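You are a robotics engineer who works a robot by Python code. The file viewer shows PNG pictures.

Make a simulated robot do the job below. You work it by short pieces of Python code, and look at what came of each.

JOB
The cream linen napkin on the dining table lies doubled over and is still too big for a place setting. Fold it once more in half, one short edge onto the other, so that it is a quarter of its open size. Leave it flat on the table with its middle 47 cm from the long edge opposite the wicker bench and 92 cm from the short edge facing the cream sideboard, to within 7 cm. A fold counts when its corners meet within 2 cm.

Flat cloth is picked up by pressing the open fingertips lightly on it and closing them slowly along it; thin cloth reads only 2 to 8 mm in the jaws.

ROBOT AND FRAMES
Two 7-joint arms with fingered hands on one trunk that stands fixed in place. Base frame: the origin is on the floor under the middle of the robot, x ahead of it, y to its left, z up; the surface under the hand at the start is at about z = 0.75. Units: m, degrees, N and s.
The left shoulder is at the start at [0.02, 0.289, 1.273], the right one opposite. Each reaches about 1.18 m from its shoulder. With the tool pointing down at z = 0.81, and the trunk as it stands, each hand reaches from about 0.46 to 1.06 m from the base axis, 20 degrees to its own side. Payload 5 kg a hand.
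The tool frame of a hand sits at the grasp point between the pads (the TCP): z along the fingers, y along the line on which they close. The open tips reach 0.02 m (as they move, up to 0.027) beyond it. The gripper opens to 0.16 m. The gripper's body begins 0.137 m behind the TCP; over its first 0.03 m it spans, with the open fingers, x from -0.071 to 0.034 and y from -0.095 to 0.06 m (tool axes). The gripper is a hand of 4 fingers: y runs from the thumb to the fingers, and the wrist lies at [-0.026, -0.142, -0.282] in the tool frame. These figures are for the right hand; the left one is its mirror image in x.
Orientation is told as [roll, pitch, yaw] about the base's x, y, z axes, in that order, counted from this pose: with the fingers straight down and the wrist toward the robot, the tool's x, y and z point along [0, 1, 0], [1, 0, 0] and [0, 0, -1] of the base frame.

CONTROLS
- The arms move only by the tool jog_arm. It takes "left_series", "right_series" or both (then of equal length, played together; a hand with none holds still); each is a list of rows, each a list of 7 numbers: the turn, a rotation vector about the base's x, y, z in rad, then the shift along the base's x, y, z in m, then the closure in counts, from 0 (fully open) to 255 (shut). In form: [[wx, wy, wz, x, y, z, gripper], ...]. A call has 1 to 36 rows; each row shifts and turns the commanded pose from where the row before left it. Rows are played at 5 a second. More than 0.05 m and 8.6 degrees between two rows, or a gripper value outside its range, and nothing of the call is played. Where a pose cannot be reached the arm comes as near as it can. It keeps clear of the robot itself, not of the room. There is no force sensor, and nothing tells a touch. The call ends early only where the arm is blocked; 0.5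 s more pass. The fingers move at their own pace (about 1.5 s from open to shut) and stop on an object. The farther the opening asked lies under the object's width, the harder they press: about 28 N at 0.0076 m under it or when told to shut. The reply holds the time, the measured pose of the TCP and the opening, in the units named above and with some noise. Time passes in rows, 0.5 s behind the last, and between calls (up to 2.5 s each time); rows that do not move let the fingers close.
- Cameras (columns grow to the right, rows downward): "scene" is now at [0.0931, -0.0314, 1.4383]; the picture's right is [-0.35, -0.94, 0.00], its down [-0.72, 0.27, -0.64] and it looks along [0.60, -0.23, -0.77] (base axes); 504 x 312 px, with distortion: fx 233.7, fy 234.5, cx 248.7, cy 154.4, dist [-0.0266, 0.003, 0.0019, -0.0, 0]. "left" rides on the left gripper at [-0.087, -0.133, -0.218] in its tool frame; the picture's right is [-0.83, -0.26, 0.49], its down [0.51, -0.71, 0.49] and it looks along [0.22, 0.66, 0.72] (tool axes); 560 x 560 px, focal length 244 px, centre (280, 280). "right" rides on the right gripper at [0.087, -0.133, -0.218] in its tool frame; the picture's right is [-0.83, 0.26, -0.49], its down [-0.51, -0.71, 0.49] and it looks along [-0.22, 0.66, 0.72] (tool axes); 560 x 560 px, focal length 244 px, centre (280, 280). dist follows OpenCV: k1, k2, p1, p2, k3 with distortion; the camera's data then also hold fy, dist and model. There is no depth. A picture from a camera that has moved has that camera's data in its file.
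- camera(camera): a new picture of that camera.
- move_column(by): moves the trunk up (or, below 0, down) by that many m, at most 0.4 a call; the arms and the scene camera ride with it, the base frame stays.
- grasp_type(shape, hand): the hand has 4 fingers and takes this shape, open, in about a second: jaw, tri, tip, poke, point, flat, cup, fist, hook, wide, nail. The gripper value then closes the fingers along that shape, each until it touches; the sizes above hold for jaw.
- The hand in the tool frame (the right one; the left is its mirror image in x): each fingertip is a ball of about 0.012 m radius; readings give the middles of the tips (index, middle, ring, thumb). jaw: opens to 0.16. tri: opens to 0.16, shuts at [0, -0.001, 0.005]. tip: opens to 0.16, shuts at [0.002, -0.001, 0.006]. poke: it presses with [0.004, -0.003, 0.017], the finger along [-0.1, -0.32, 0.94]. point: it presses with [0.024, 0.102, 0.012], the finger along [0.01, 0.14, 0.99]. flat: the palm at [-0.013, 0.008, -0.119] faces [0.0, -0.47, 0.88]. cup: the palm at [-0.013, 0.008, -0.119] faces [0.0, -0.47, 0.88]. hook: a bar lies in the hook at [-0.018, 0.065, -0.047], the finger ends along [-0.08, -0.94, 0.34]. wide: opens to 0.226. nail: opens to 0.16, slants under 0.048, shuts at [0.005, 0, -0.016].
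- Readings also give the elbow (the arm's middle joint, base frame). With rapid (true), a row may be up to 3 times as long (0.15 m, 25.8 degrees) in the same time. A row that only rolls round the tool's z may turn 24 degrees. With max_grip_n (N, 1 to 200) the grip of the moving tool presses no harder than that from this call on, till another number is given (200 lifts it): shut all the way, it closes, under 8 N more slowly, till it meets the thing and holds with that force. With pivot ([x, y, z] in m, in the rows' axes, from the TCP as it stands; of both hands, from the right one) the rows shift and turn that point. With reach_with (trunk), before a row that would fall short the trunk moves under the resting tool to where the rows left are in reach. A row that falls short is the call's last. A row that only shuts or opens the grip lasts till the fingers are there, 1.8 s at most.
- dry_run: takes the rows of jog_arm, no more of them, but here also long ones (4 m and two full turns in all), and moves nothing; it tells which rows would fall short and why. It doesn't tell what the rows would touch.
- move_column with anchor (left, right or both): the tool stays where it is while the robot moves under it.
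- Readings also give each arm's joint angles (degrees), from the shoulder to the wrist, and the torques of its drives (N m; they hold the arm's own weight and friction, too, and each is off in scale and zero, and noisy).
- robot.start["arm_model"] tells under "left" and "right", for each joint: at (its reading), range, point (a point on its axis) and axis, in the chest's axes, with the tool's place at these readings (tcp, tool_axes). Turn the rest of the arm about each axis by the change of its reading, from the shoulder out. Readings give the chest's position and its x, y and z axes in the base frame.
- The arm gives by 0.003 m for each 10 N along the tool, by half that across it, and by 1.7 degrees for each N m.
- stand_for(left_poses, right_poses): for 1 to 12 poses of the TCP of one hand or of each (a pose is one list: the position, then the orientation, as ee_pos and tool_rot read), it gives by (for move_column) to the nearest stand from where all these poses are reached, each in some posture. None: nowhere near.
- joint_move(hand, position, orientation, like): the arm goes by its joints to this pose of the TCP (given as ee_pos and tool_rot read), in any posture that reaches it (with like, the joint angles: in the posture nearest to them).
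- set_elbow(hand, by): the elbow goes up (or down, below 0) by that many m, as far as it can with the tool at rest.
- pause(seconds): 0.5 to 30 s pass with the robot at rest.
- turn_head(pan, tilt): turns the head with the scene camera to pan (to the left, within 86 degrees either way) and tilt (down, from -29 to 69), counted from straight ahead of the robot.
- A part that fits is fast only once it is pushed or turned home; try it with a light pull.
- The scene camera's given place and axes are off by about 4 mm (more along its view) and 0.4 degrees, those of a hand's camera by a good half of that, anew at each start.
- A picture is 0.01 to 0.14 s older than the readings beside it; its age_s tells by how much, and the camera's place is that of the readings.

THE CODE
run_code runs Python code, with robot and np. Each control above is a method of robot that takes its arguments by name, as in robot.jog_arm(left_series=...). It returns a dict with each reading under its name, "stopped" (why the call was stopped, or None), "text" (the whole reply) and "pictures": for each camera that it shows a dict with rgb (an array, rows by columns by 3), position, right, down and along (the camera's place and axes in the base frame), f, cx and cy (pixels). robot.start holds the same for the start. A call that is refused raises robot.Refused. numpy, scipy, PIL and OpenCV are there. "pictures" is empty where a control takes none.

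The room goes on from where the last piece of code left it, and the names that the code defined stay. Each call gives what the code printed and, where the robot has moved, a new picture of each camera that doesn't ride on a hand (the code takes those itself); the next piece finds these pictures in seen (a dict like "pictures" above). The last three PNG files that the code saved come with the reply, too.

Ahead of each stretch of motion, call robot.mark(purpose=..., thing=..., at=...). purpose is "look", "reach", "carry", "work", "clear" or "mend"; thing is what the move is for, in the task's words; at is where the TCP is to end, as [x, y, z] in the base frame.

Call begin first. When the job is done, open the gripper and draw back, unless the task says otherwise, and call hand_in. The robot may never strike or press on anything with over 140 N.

Request:
begin()

```text
The code runs in /workdir/runs/start0.
time_s: 0.0
left_ee_pos: [0.6526, 0.1123, 0.9778]
left_tool_rot: [0.2, 0.1, 0.0]
left_opening: 0.1594
left_shape: jaw
left_fingertips: [[-0.0109, 0.0918, 0.0056], [0.0194, 0.0921, 0.0058], [0.048, 0.0927, 0.0006], [-0.0002, -0.0928, 0.0027]]
left_joint angles: [146.0, -11.6, 12.6, 117.9, 41.3, 12.5, -25.6]
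left_joint torques: [48.7, 8.96, -2.25, -12.92, -0.47, 2.93, 0.19]
left_elbow: [0.2913, 0.1899, 1.6157]
right_ee_pos: [0.6436, -0.4877, 0.9745]
right_tool_rot: [0.2, 0.1, 0.1]
right_opening: 0.1597
right_shape: jaw
right_fingertips: [[0.0111, 0.0907, 0.0048], [-0.0194, 0.0919, 0.0063], [-0.0483, 0.0934, 0.0002], [-0.0005, -0.0929, 0.0029]]
right_joint angles: [149.5, 26.9, -13.0, 114.8, -25.2, 5.6, -4.5]
right_joint torques: [30.52, -17.67, 8.96, -10.6, -0.02, 4.38, 0.44]
right_elbow: [0.249, -0.4981, 1.5954]
trunk travel left (down, up): [-0.275, 0.415]
chest position: [0.0088, -0.0023, 1.2724]
chest axes: [[1.0, 0.0002, -0.007], [-0.0002, 1.0, 0.0027], [0.007, -0.0027, 1.0]]
head pan, tilt: [-20.7, 49.7]
at 0 s; pictures: scene
```

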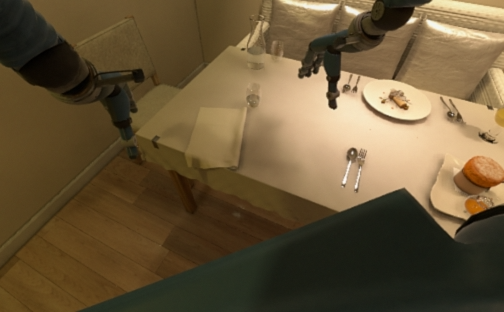

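```python
from PIL import Image
import cv2, json
print(robot.start.keys())
print({k:v for k,v in robot.start['pictures']['scene'].items() if k!='rgb'})
print(robot.start['arm_model'])
def save(p,name,s=2):
    im=Image.fromarray(p['rgb']); im=im.resize((int(im.width*s),int(im.height*s)),Image.LANCZOS); im.save(name)
S0=robot.camera(camera='scene')['pictures']['scene']
L0=robot.camera(camera='left')['pictures']['left']
R0=robot.camera(camera='right')['pictures']['right']
save(S0,'s.png',3);save(L0,'l.png');save(R0,'r.png')
```

```text
dict_keys(['stopped', 'text', 'time_s', 'left_ee_pos', 'left_tool_rot', 'left_opening', 'left_shape', 'left_fingertips', 'left_joint angles', 'left_joint torques', 'left_elbow', 'right_ee_pos', 'right_tool_rot', 'right_opening', 'right_shape', 'right_fingertips', 'right_joint angles', 'right_joint torques', 'right_elbow', 'trunk travel left (down, up)', 'chest position', 'chest axes', 'head pan, tilt', 'pictures', 'arm_model'])
{'position': array([ 0.0931, -0.0314,  1.4383]), 'right': array([-0.3525, -0.9358,  0.    ]), 'down': array([-0.7184,  0.2707, -0.6408]), 'along': array([ 0.5997, -0.2259, -0.7677]), 'f': 233.7, 'cx': 248.7, 'cy': 154.4, 'fy': 234.5, 'dist': array([-0.0266,  0.003 ,  0.0019, -0.    ,  0.    ]), 'model': 'radial', 'age_s': 0.047}
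{'left': {'at': [146.02, -11.63, 12.64, 117.92, 41.31, 12.51, -25.57], 'range': [[-66.0, 170.0], [-23.0, 147.0], [-147.0, 147.0], [2.0, 144.0], [-164.0, 164.0], [-115.0, 115.0], [-172.0, 172.0]], 'point': [[0.0111, 0.2116, 0.0005], [0.0111, 0.2925, 0.0002], [0.0838, 0.2657, 0.1098], [0.2807, 0.1957, 0.3454], [0.3686, 0.1733, 0.2433], [0.493, 0.1459, -0.0068], [0.5266, 0.1457, -0.0503]], 'axis': [[0.0, -1.0, 0.0027], [-0.8331, 0.0015, 0.5531], [-0.5418, 0.1995, -0.8165], [0.2912, 0.9558, 0.0403], [-0.443, 0.0974, 0.8912], [0.3409, -0.9011, 0.268], [-0.6121, 0.0036, 0.7908]], 'slides': [False, False, False, False, False, False, False], 'tcp': [0.639, 0.1183, -0.2868], 'tool_axes': [[0.0005, 1.0, -0.0041], [0.9999, -0.0004, 0.0129], [0.0129, -0.0042, -0.9999]]}, 'right': {'at': [149.51, 26.86, -13.04, 114.76, -25.21, 5.63, -4.49], 'range': [[-66.0, 170.0], [-23.0, 147.0], [-147.0, 147.0], [2.0, 144.0], [-164.0, 164.0], [-115.0, 115.0], [-172.0, 172.0]], 'point': [[0.0111, -0.2049, 0.0016], [0.0111, -0.2857, 0.0018], [0.0711, -0.346, 0.1055], [0.2385, -0.4938, 0.3276], [0.3343, -0.5104, 0.2317], [0.4836, -0.5092, -0.006], [0.5173, -0.5094, -0.0495]], 'axis': [[0.0, -1.0, 0.0027], [0.8653, -0.0013, -0.5013], [0.4472, -0.4498, 0.7731], [0.4159, 0.8698, 0.2654], [0.5318, 0.0042, -0.8468], [-0.062, -0.9971, -0.0438], [0.6122, -0.0033, -0.7907]], 'slides': [False, False, False, False, False, False, False], 'tcp': [0.6297, -0.484, -0.2862], 'tool_axes': [[0.0001, 1.0, -0.0041], [0.9999, -0.0001, 0.013], [0.013, -0.0041, -0.9999]]}}
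at 0 s; pictures: s.png, l.png, r.png
```

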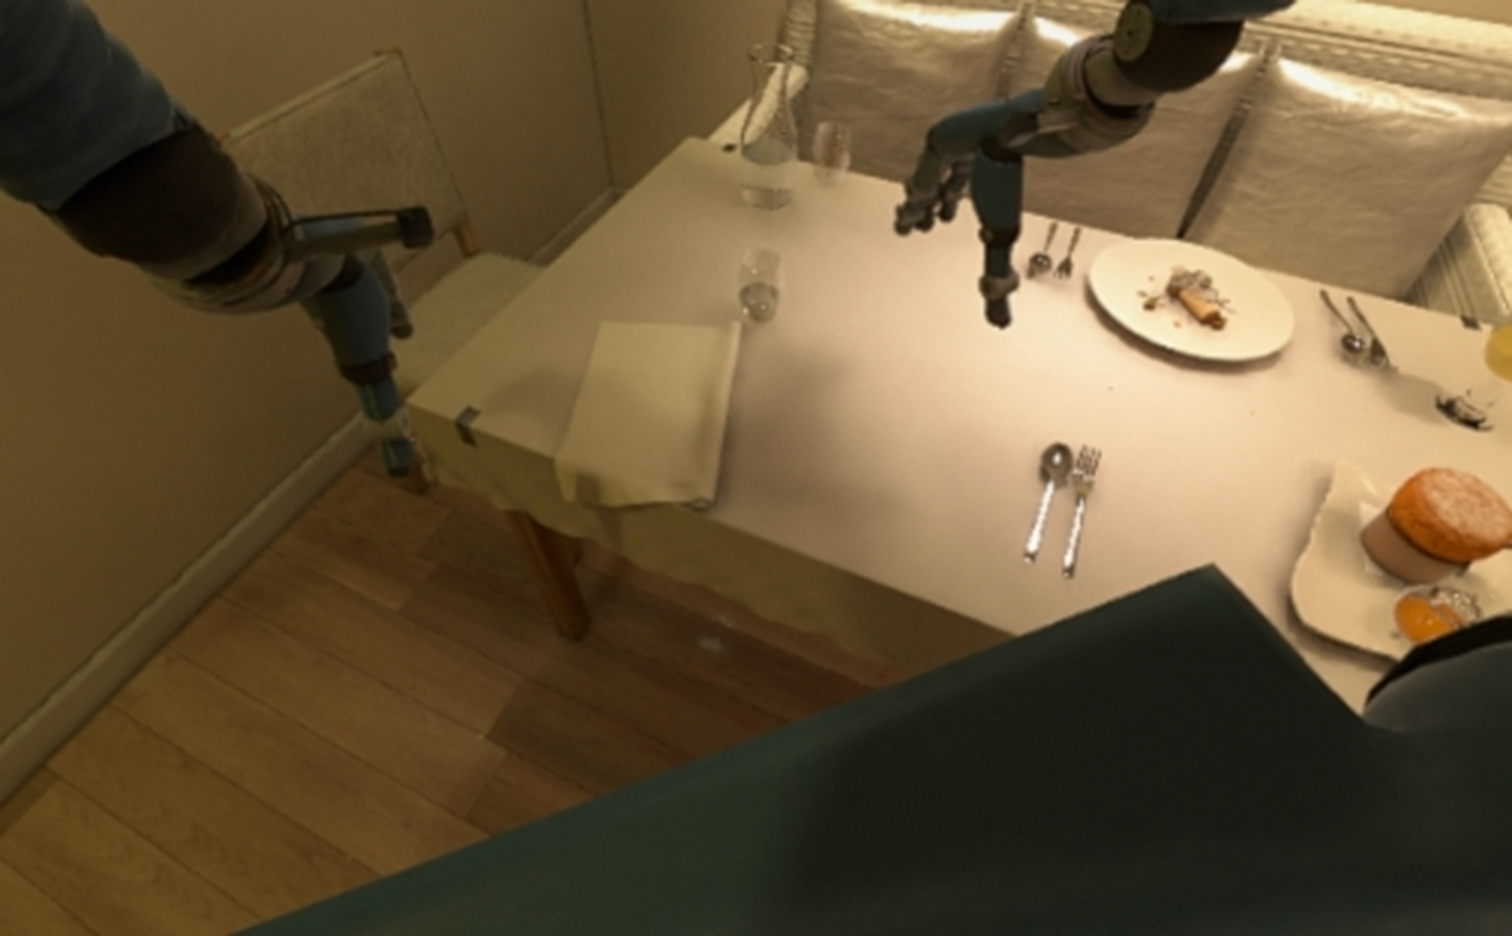

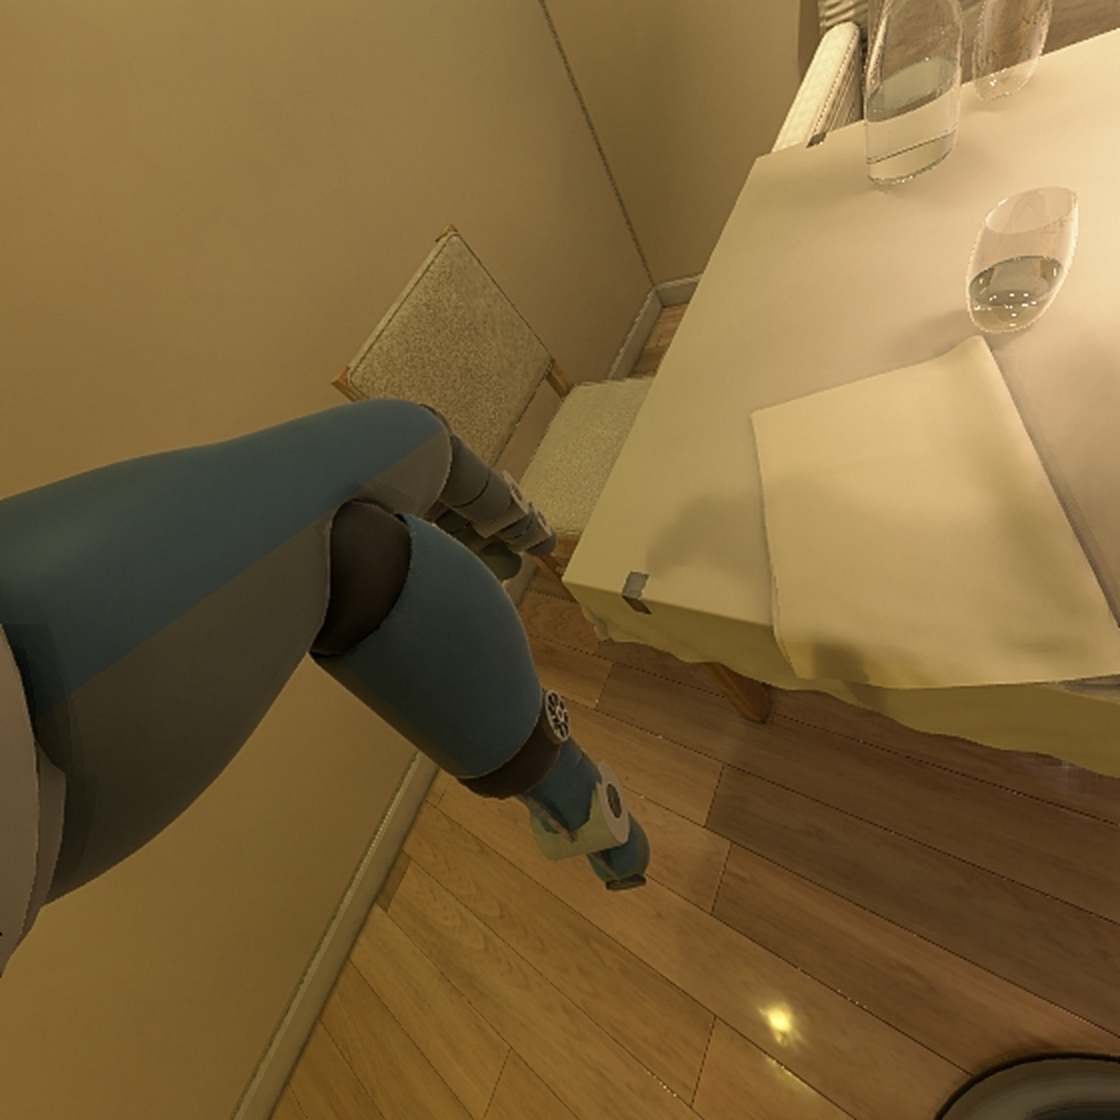

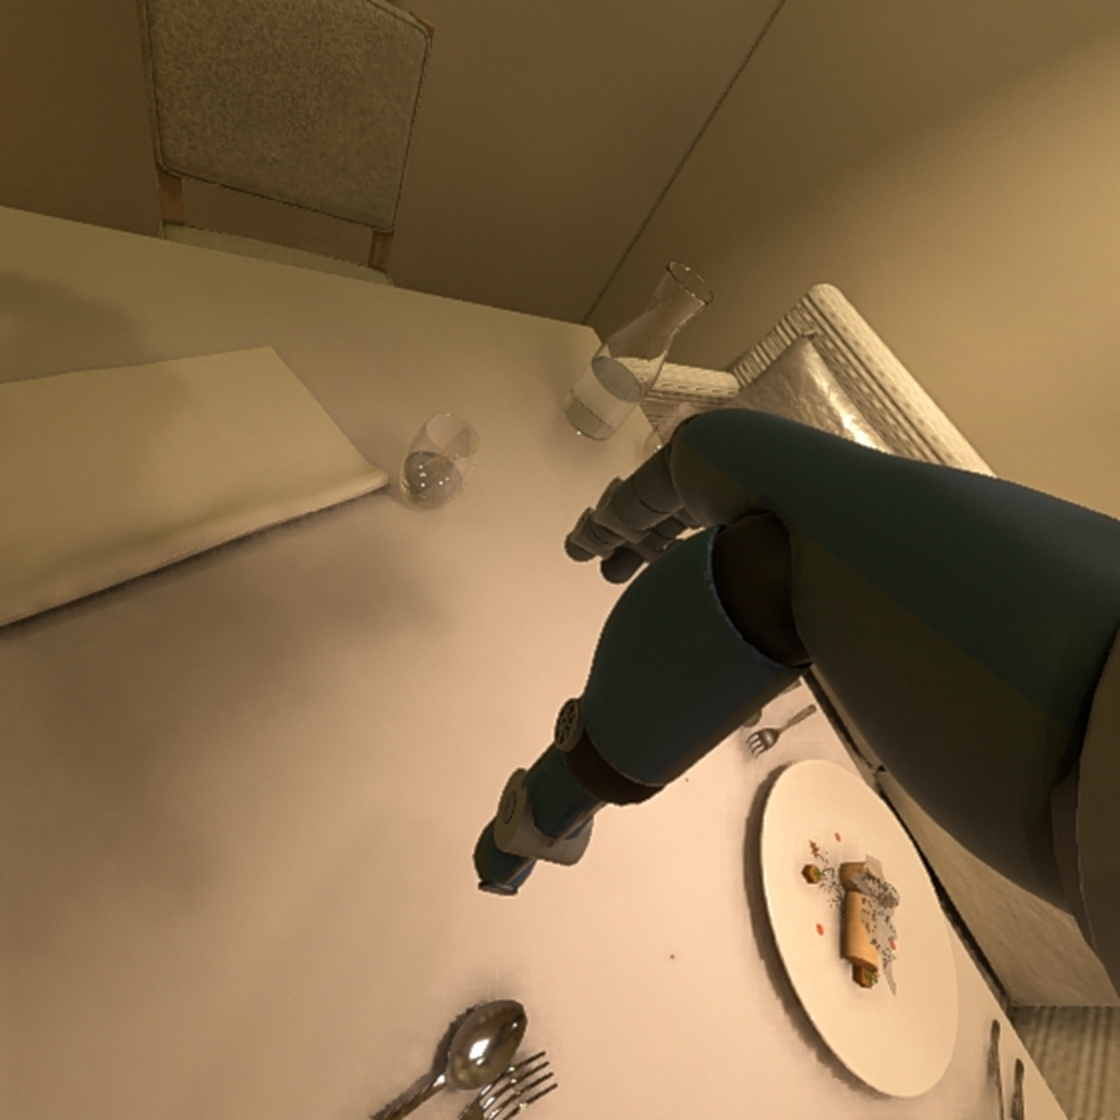

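```python
def ray(p,u,v):
    if 'dist' in p and p.get('dist') is not None:
        K=np.array([[p['f'],0,p['cx']],[0,p.get('fy',p['f']),p['cy']],[0,0,1]])
        x,y=cv2.undistortPoints(np.array([[[u,v]]],float),K,np.array(p['dist'],float))[0,0]
    else:
        x=(u-p['cx'])/p['f'];y=(v-p['cy'])/p['f']
    d=np.array(p['along'])+x*np.array(p['right'])+y*np.array(p['down'])
    return np.array(p['position']),d/np.linalg.norm(d)
def onz(p,u,v,z=0.75):
    o,d=ray(p,u,v); return o+d*(z-o[2])/d[2]
def proj(p,P):
    P=np.atleast_2d(P)-np.array(p['position'])
    z=P@np.array(p['along']); x=P@np.array(p['right'])/z; y=P@np.array(p['down'])/z
    if p.get('dist') is not None:
        k1,k2,p1,p2,k3=p['dist']; r2=x*x+y*y; k=1+k1*r2+k2*r2**2+k3*r2**3
        x,y=x*k+2*p1*x*y+p2*(r2+2*x*x), y*k+p1*(r2+2*y*y)+2*p2*x*y
    return np.stack([p['cx']+p['f']*x,p['cy']+p.get('fy',p['f'])*y,z],1)
def tri(*obs):
    A=np.zeros((3,3));b=np.zeros(3)
    rs=[ray(*o) for o in obs]
    for o,d in rs:
        M=np.eye(3)-np.outer(d,d);A+=M;b+=M@o
    X=np.linalg.solve(A,b)
    return X,[np.linalg.norm(np.cross(X-o,d)) for o,d in rs]
def ortho(p,name,xr=(0.3,1.4),yr=(-1.0,0.5),z=0.75,res=0.001,grid=0.1,gain=1.0):
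    xs=np.arange(xr[1],xr[0],-res);ys=np.arange(yr[1],yr[0],-res)
    X,Y=np.meshgrid(xs,ys,indexing='ij')
    uv=proj(p,np.stack([X.ravel(),Y.ravel(),np.full(X.size,z)],1))
    uv[uv[:,2]<=0,:2]=-100
    im=cv2.remap(p['rgb'],uv[:,0].reshape(X.shape).astype('f4'),uv[:,1].reshape(X.shape).astype('f4'),cv2.INTER_CUBIC)
    im=np.clip(im*float(gain),0,255).astype('u1').copy()
    if grid:
      ov=im.copy()
      for x in np.arange(np.ceil(xr[0]/grid)*grid,xr[1],grid):
        r=int(round((xr[1]-x)/res));cv2.line(ov,(0,r),(im.shape[1],r),(0,255,255),1);cv2.putText(im,'%.2f'%x,(2,r-2),0,0.45,(0,255,255),1)
      for y in np.arange(np.ceil(yr[0]/grid)*grid,yr[1],grid):
        c=int(round((yr[1]-y)/res));cv2.line(ov,(c,0),(c,im.shape[0]),(0,255,255),1);cv2.putText(im,'%.2f'%y,(c+2,12),0,0.45,(0,255,255),1)
      im=cv2.addWeighted(im,0.75,ov,0.25,0)
    if name: Image.fromarray(im).save(name)
    return im
for p in (L0,R0): print({k:v for k,v in p.items() if k!='rgb'})
print('nap far-left',tri((S0,601/3,322/3),(L0,752/2,412/2),(R0,272/2,347/2)))
print('nap far-right',tri((S0,740/3,322/3),(L0,982/2,337/2),(R0,388/2,480/2)))
print('table far-left',tri((S0,690/3,138/3),(L0,757/2,157/2),(R0,592/2,326/2)))
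print('table near-left',tri((S0,407/3,401/3),(L0,563/2,579/2)))
ortho(S0,'s.png');ortho(L0,'l.png');ortho(R0,'r.png')
```

```text
{'position': array([0.5202, 0.0261, 1.1943]), 'right': array([-0.2601, -0.8338, -0.4868]), 'down': array([-0.7093,  0.5072, -0.4896]), 'along': array([ 0.6552,  0.2179, -0.7233]), 'f': 244.0, 'cx': 280.0, 'cy': 280.0, 'age_s': 0.044}
{'position': array([ 0.5103, -0.4011,  1.1919]), 'right': array([ 0.2592, -0.8353,  0.4849]), 'down': array([-0.7097, -0.5052, -0.4909]), 'along': array([ 0.655 , -0.2169, -0.7238]), 'f': 244.0, 'cx': 280.0, 'cy': 280.0, 'age_s': 0.046}
nap far-left (array([ 0.96205968, -0.12500033,  0.7542066 ]), [np.float64(0.004577763496789352), np.float64(0.0008502416042178674), np.float64(0.0038466626584842552)])
nap far-right (array([ 0.87020928, -0.31585418,  0.76774451]), [np.float64(0.004766786124830949), np.float64(0.0011103600337247807), np.float64(0.004516126956568434)])
table far-left (array([ 1.48329531, -0.43007389,  0.75719196]), [np.float64(0.003910142486509136), np.float64(0.00038205133874884745), np.float64(0.00387538478575572)])
table near-left (array([0.87396844, 0.15908234, 0.77379537]), [np.float64(0.0017251561707194352), np.float64(0.0017251561707192643)])
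at 0 s; pictures: s.png, l.png, r.png
```

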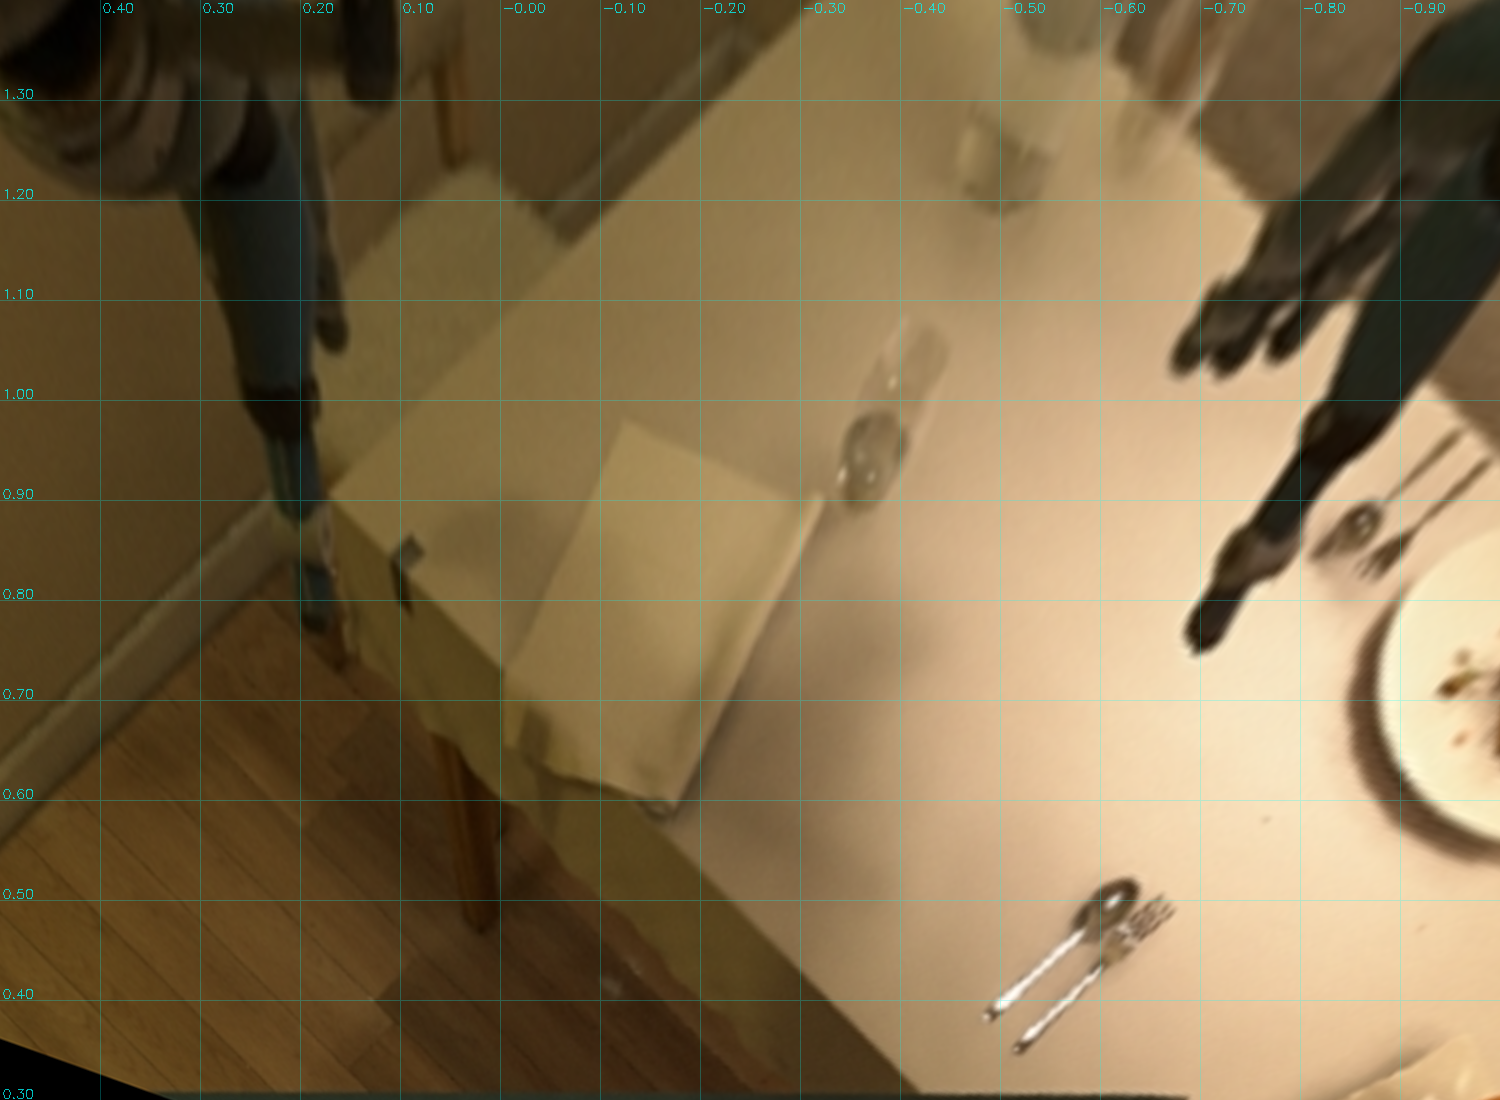

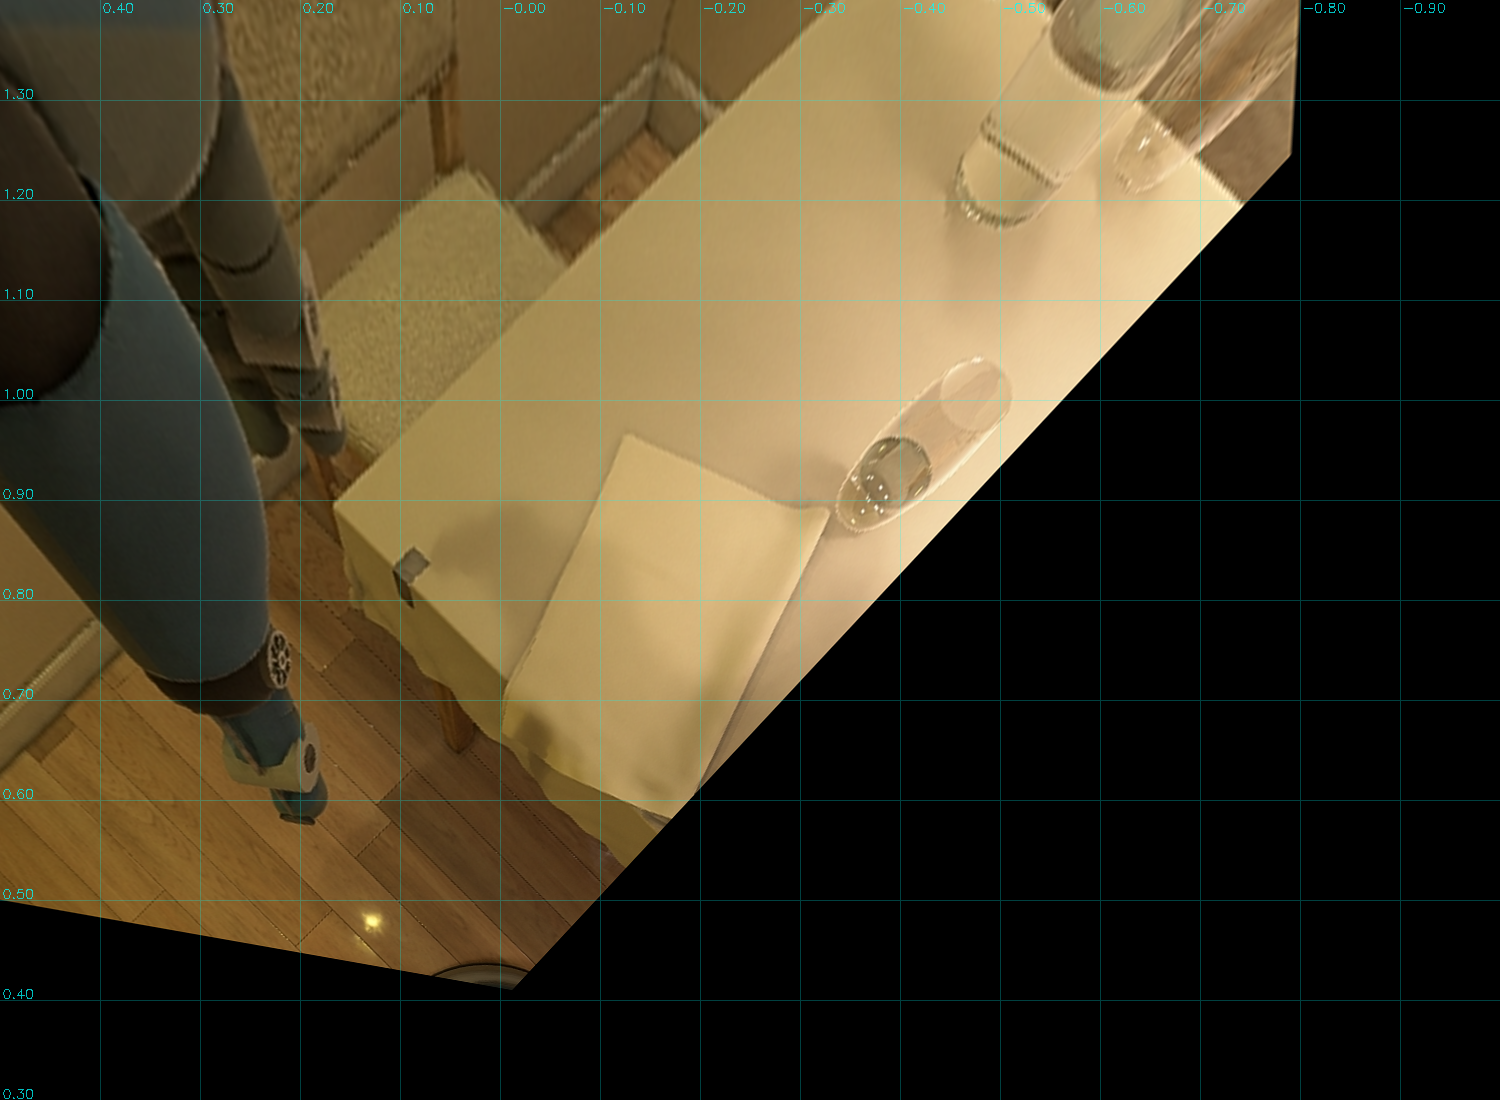

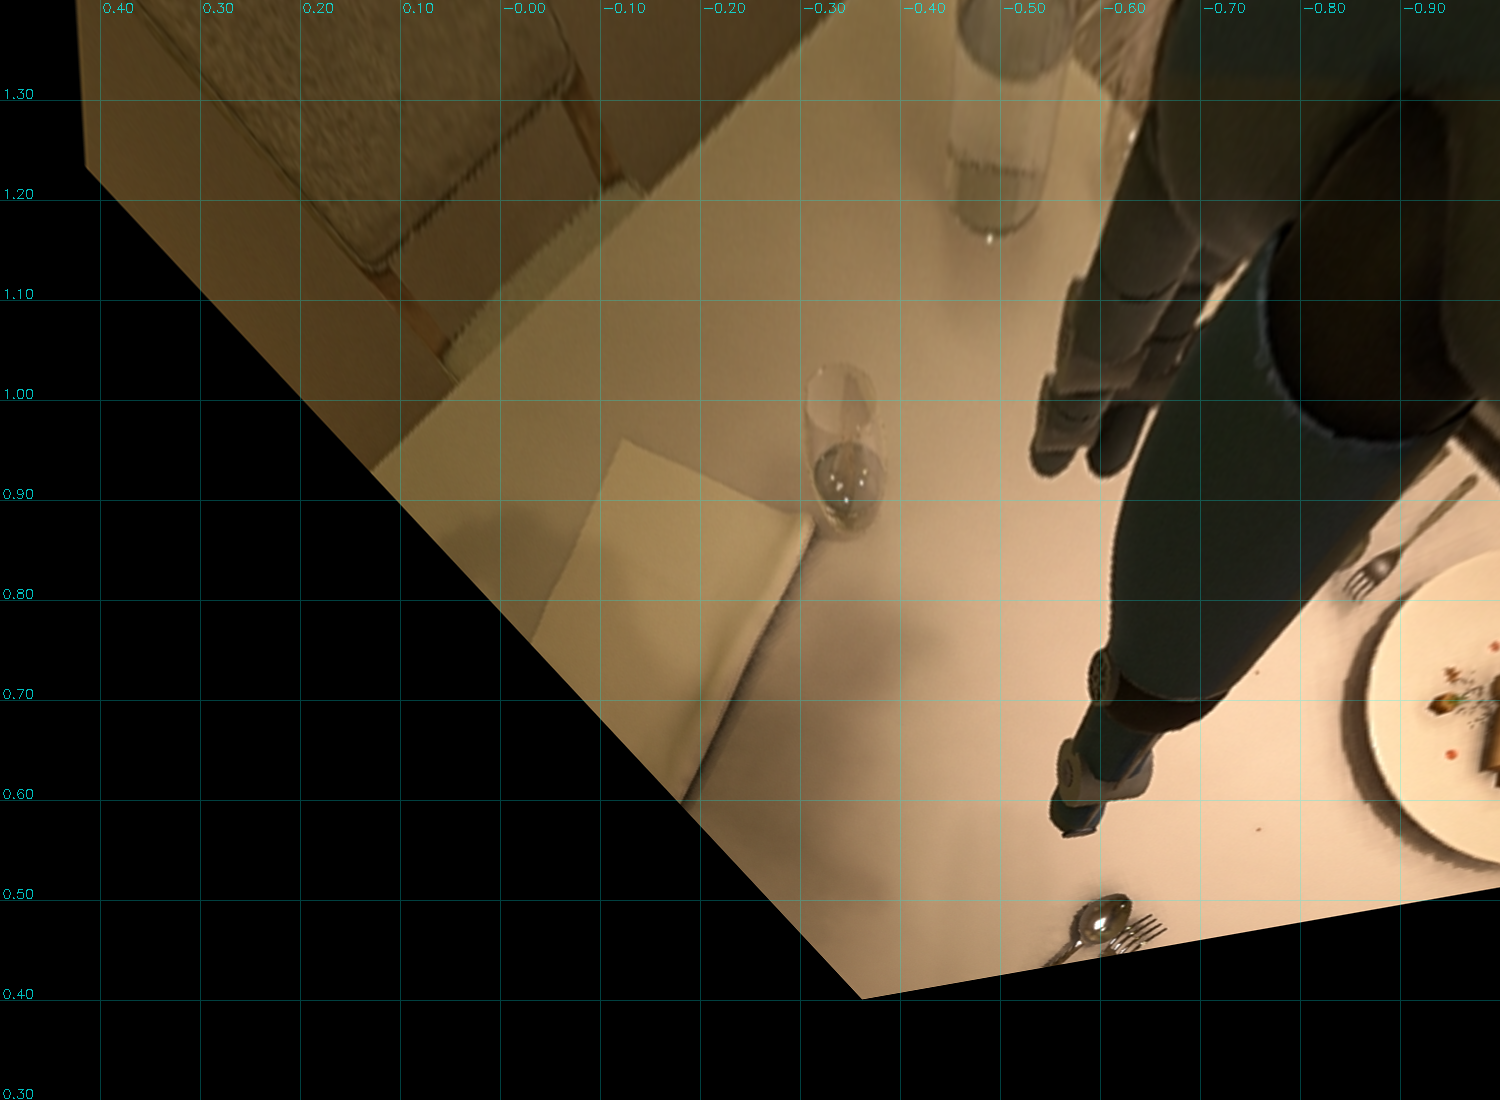

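```python
robot.mark(purpose='look',thing='short edge of the table facing the cream sideboard',at=[0.6436,-0.4877,0.9745])
r=robot.turn_head(pan=-86,tilt=30)
print(r['text'])
S1=robot.camera(camera='scene')['pictures']['scene']
save(S1,'s.png',3)
```

```text
time_s: 1.8
left_ee_pos: [0.6521, 0.1122, 0.9775]
left_tool_rot: [0.2, 0.1, 0.0]
left_opening: 0.1594
left_shape: jaw
left_fingertips: [[-0.0109, 0.0918, 0.0056], [0.0194, 0.0921, 0.0058], [0.048, 0.0927, 0.0006], [-0.0002, -0.0928, 0.0027]]
left_joint angles: [146.0, -11.7, 12.6, 117.9, 41.4, 12.4, -25.6]
left_joint torques: [46.23, 7.42, -1.22, -14.0, -0.45, 3.0, 0.19]
left_elbow: [0.2913, 0.1932, 1.6158]
right_ee_pos: [0.6435, -0.4882, 0.9745]
right_tool_rot: [0.2, 0.1, 0.1]
right_opening: 0.1597
right_shape: jaw
right_fingertips: [[0.0111, 0.0907, 0.0048], [-0.0194, 0.0919, 0.0063], [-0.0483, 0.0934, 0.0002], [-0.0005, -0.0929, 0.0029]]
right_joint angles: [149.5, 27.0, -13.0, 114.7, -25.3, 5.5, -4.5]
right_joint torques: [29.65, -17.91, 8.92, -11.28, -0.06, 4.37, 0.41]
right_elbow: [0.2493, -0.498, 1.5985]
trunk travel left (down, up): [-0.275, 0.415]
chest position: [0.0087, -0.0023, 1.2724]
chest axes: [[1.0, 0.0, -0.0069], [0.0, 1.0, 0.0027], [0.0069, -0.0027, 1.0]]
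head pan, tilt: [-86.0, 30.0]
at 2 s; pictures: scene, s.png
```

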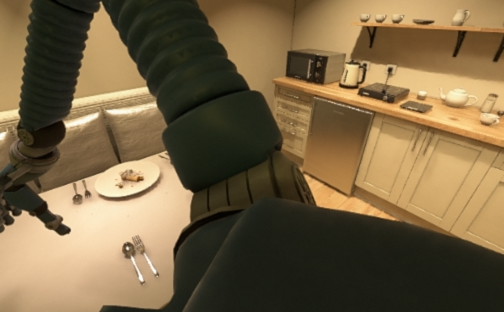

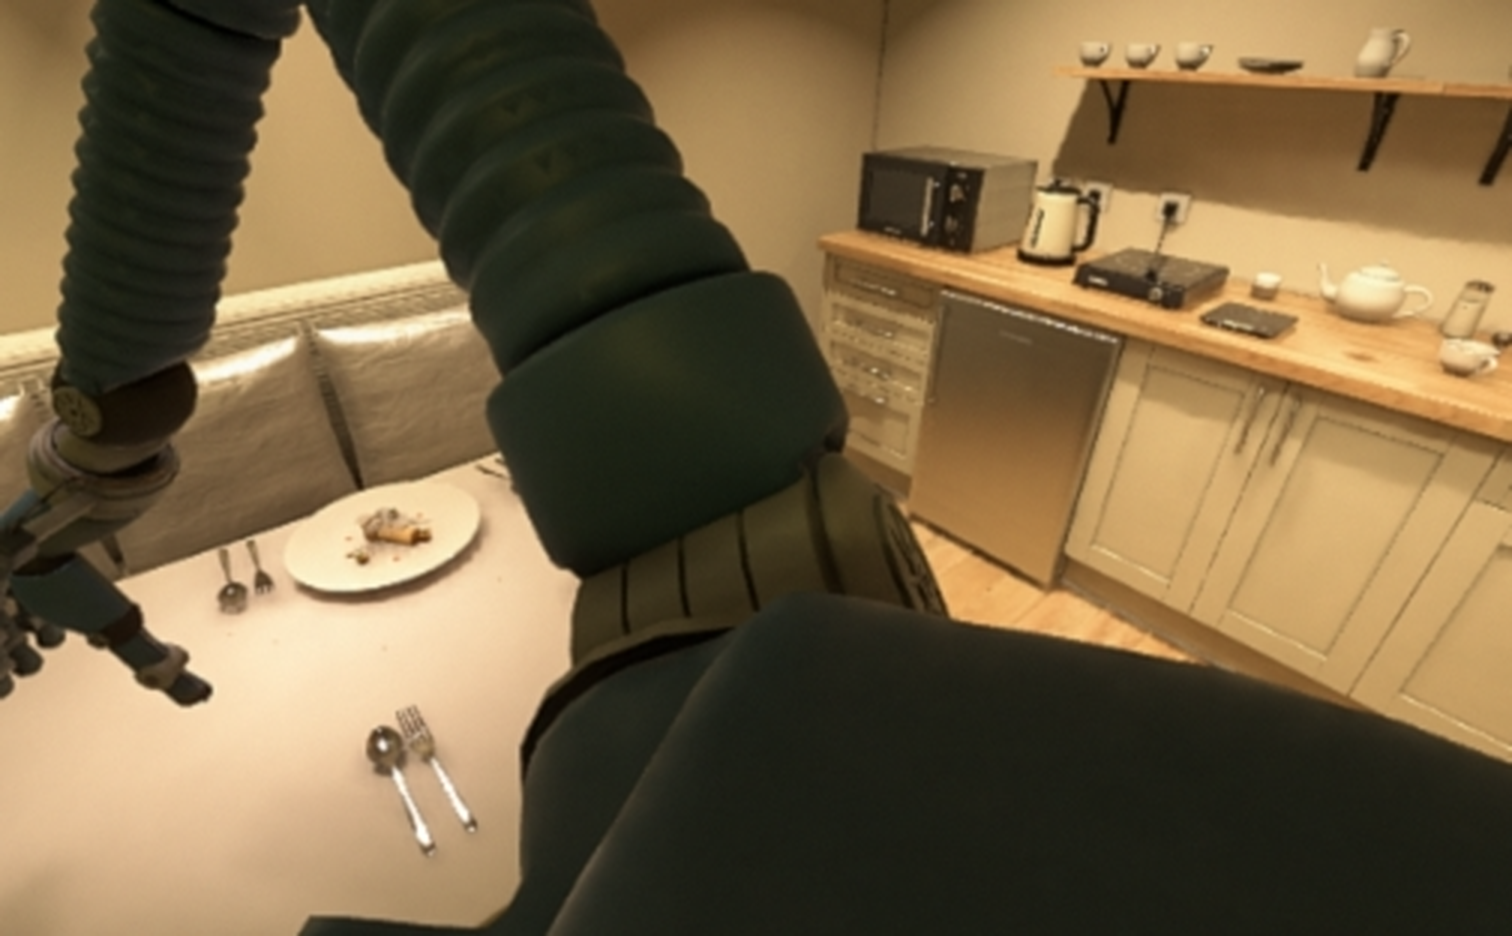

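```python
print({k:v for k,v in S1.items() if k!='rgb'})
z=0.755
for n,(u,v) in dict(clipFL=(730,148),cornerFL=(690,138),clipFR=(1470,322),clipNL=(467,415),cornerNL=(407,401),near2=(1010,632),far2=(1250,268)).items():
    print(n,onz(S0,u/3,v/3,z))
ortho(S0,'s.png',xr=(-0.4,1.6),yr=(-1.8,0.4),z=z,res=0.002)
ortho(S1,'l.png',xr=(-0.4,1.6),yr=(-1.8,0.4),z=z,res=0.002)
```

```text
{'position': array([ 0.0265, -0.0953,  1.4681]), 'right': array([-0.9976, -0.0692,  0.0067]), 'down': array([-0.0406,  0.5009, -0.8645]), 'along': array([ 0.0565, -0.8627, -0.5025]), 'f': 233.7, 'cx': 248.7, 'cy': 154.4, 'fy': 234.5, 'dist': array([-0.0266,  0.003 ,  0.0019, -0.    ,  0.    ]), 'model': 'radial', 'age_s': 0.033}
clipFL [ 1.42494237 -0.49784195  0.755     ]
cornerFL [ 1.49635512 -0.43450945  0.755     ]
clipFR [ 0.49760229 -1.40710033  0.755     ]
clipNL [0.83963809 0.09103781 0.755     ]
cornerNL [0.89688677 0.16630846 0.755     ]
near2 [ 0.31071598 -0.41277804  0.755     ]
far2 [ 0.72912788 -1.18107217  0.755     ]
at 2 s; pictures: s.png, l.png
```

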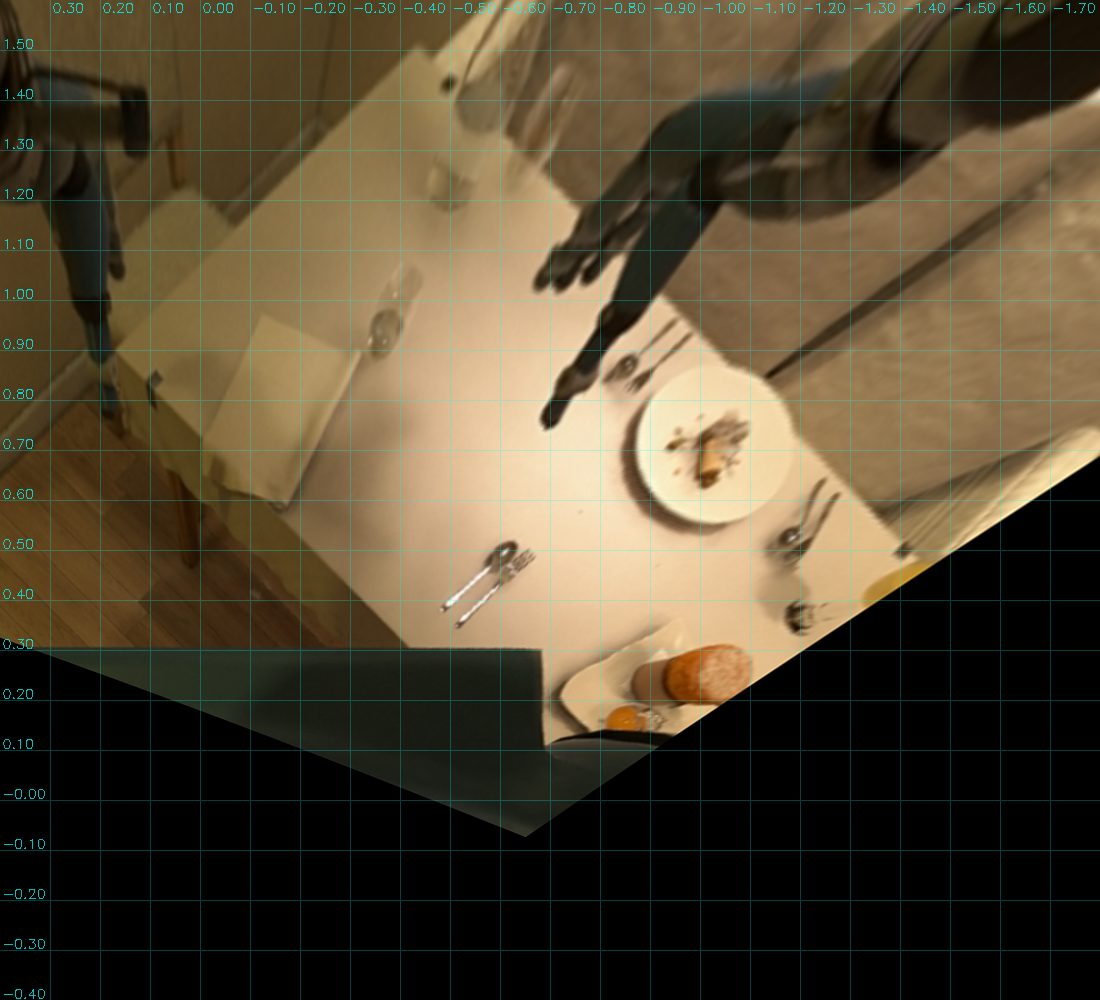

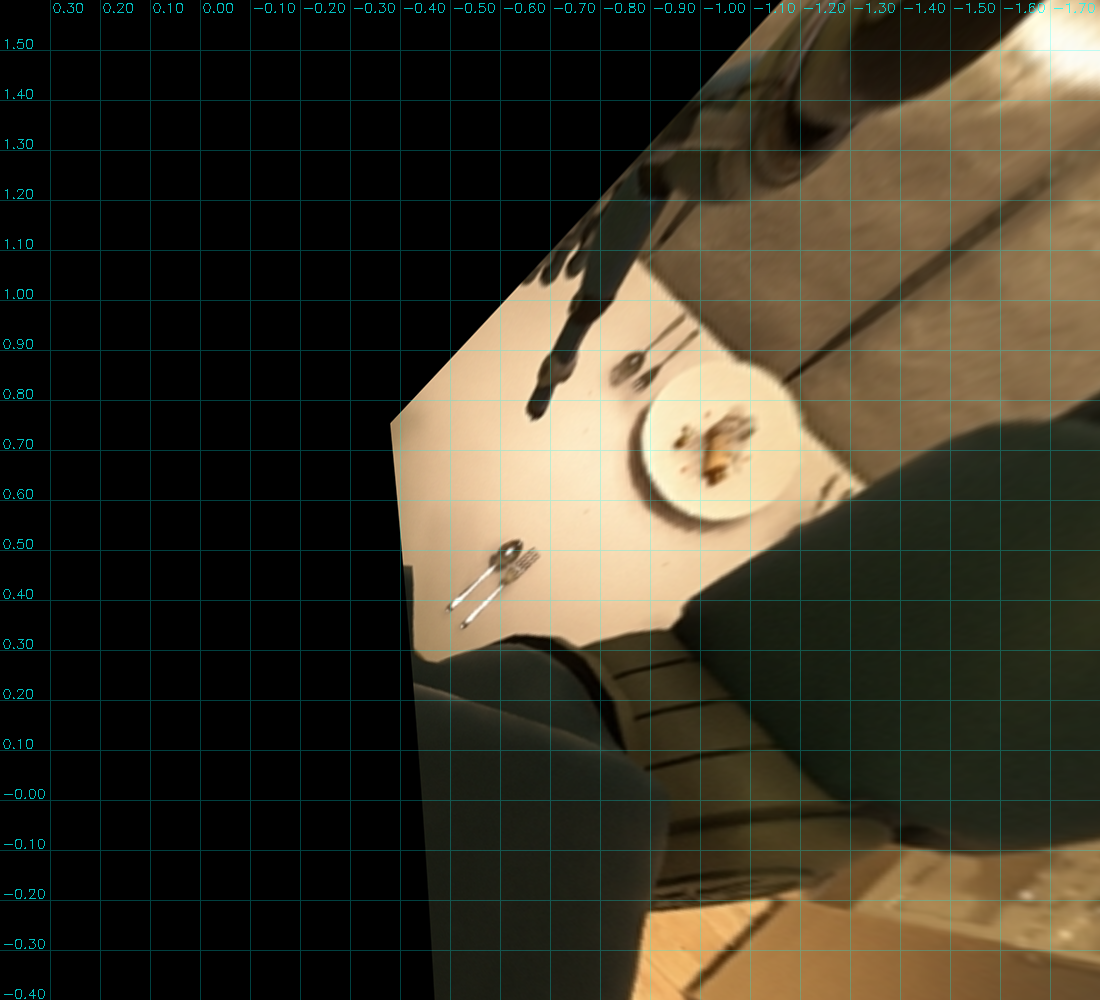

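```python
robot.mark(purpose='look',thing='napkin and the table corner at the sideboard end',at=[0.6436,-0.4877,0.9745])
r=robot.turn_head(pan=-31,tilt=49)
S2=robot.camera(camera='scene')['pictures']['scene']
print({k:v for k,v in S2.items() if k!='rgb'})
save(S2,'s.png',3)
ortho(S2,'l.png',xr=(-0.4,1.6),yr=(-1.8,0.4),z=0.755,res=0.002)
```

```text
{'position': array([ 0.0874, -0.0445,  1.4392]), 'right': array([-0.5156, -0.8568,  0.0013]), 'down': array([-0.6518,  0.3912, -0.6497]), 'along': array([ 0.5562, -0.3358, -0.7602]), 'f': 233.7, 'cx': 248.7, 'cy': 154.4, 'fy': 234.5, 'dist': array([-0.0266,  0.003 ,  0.0019, -0.    ,  0.    ]), 'model': 'radial', 'age_s': 0.034}
at 3 s; pictures: scene, s.png, l.png
```

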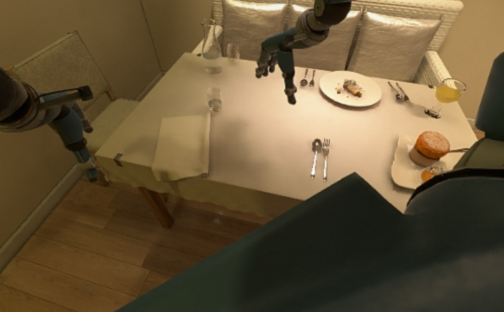

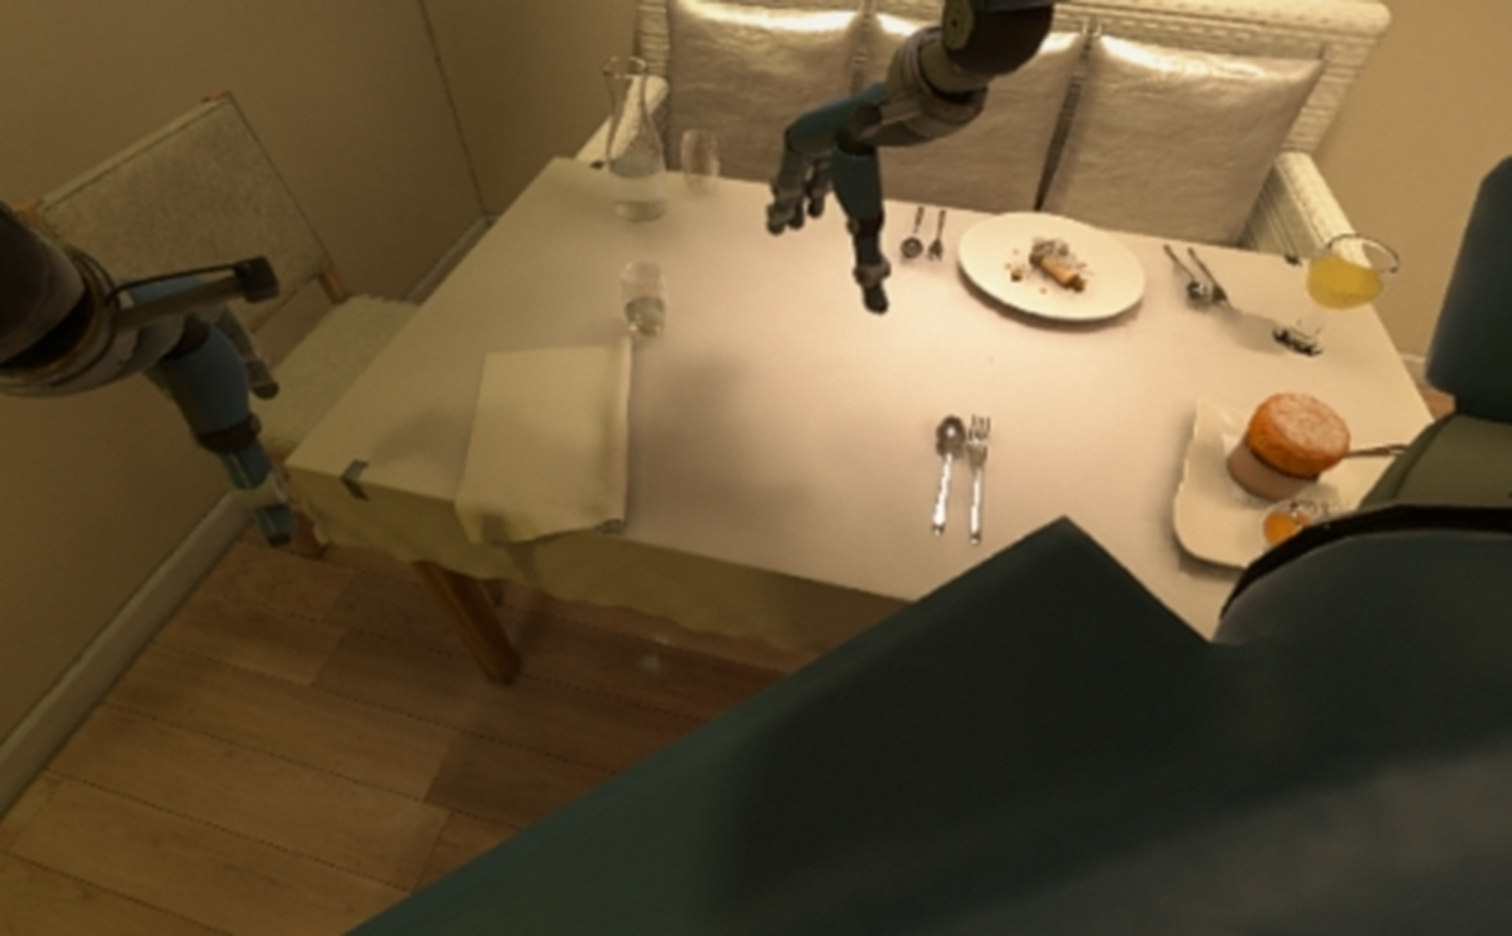

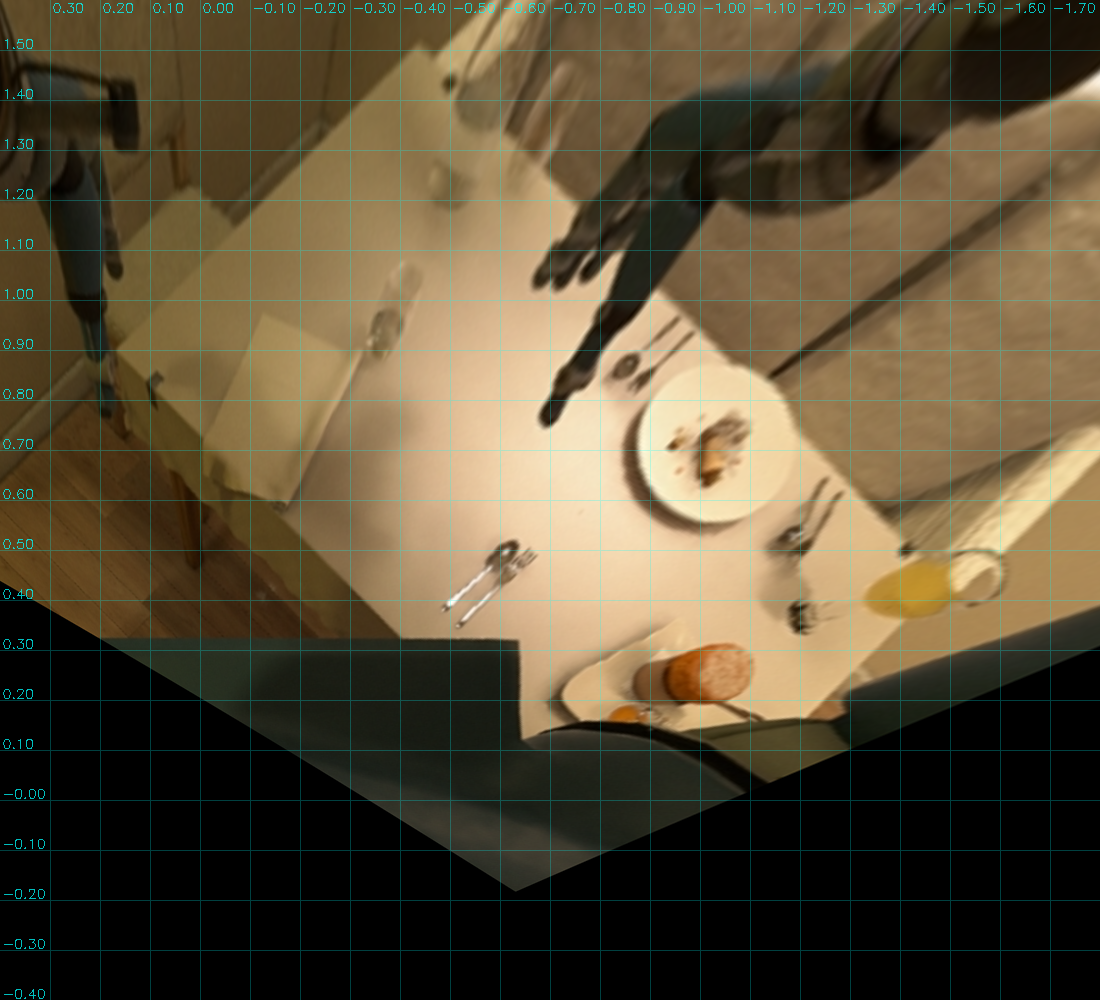

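```python
def crop(p,box,name,s=6,gain=1.0,gamma=1.0,stretch=False):
    a=p['rgb'][box[1]:box[3],box[0]:box[2]].astype(float)
    if stretch:
        lo,hi=np.percentile(a,0.5),np.percentile(a,99.8); a=(a-lo)/(hi-lo)*255
    a=np.clip(a*gain,0,255); a=255*(a/255)**gamma
    im=Image.fromarray(a.astype('u1')); im=im.resize((im.width*s,im.height*s),Image.BICUBIC); im.save(name)
def avg(cam,n=6):
    ps=[robot.camera(camera=cam)['pictures'][cam] for i in range(n)]
    p=dict(ps[0]); p['rgb']=np.mean([q['rgb'].astype(float) for q in ps],0).round().astype('u1')
    for k in ('position','right','down','along'): p[k]=np.mean([q[k] for q in ps],0)
    return p
S2=avg('scene');L0=avg('left');R0=avg('right')
crop(S2,(135,80,235,195),'s.png',10,stretch=True)
crop(L0,(360,150,560,370),'l.png',6,stretch=True)
crop(R0,(0,150,260,330),'r.png',5,stretch=True)
```

```text
at 3 s; pictures: s.png, l.png, r.png
```

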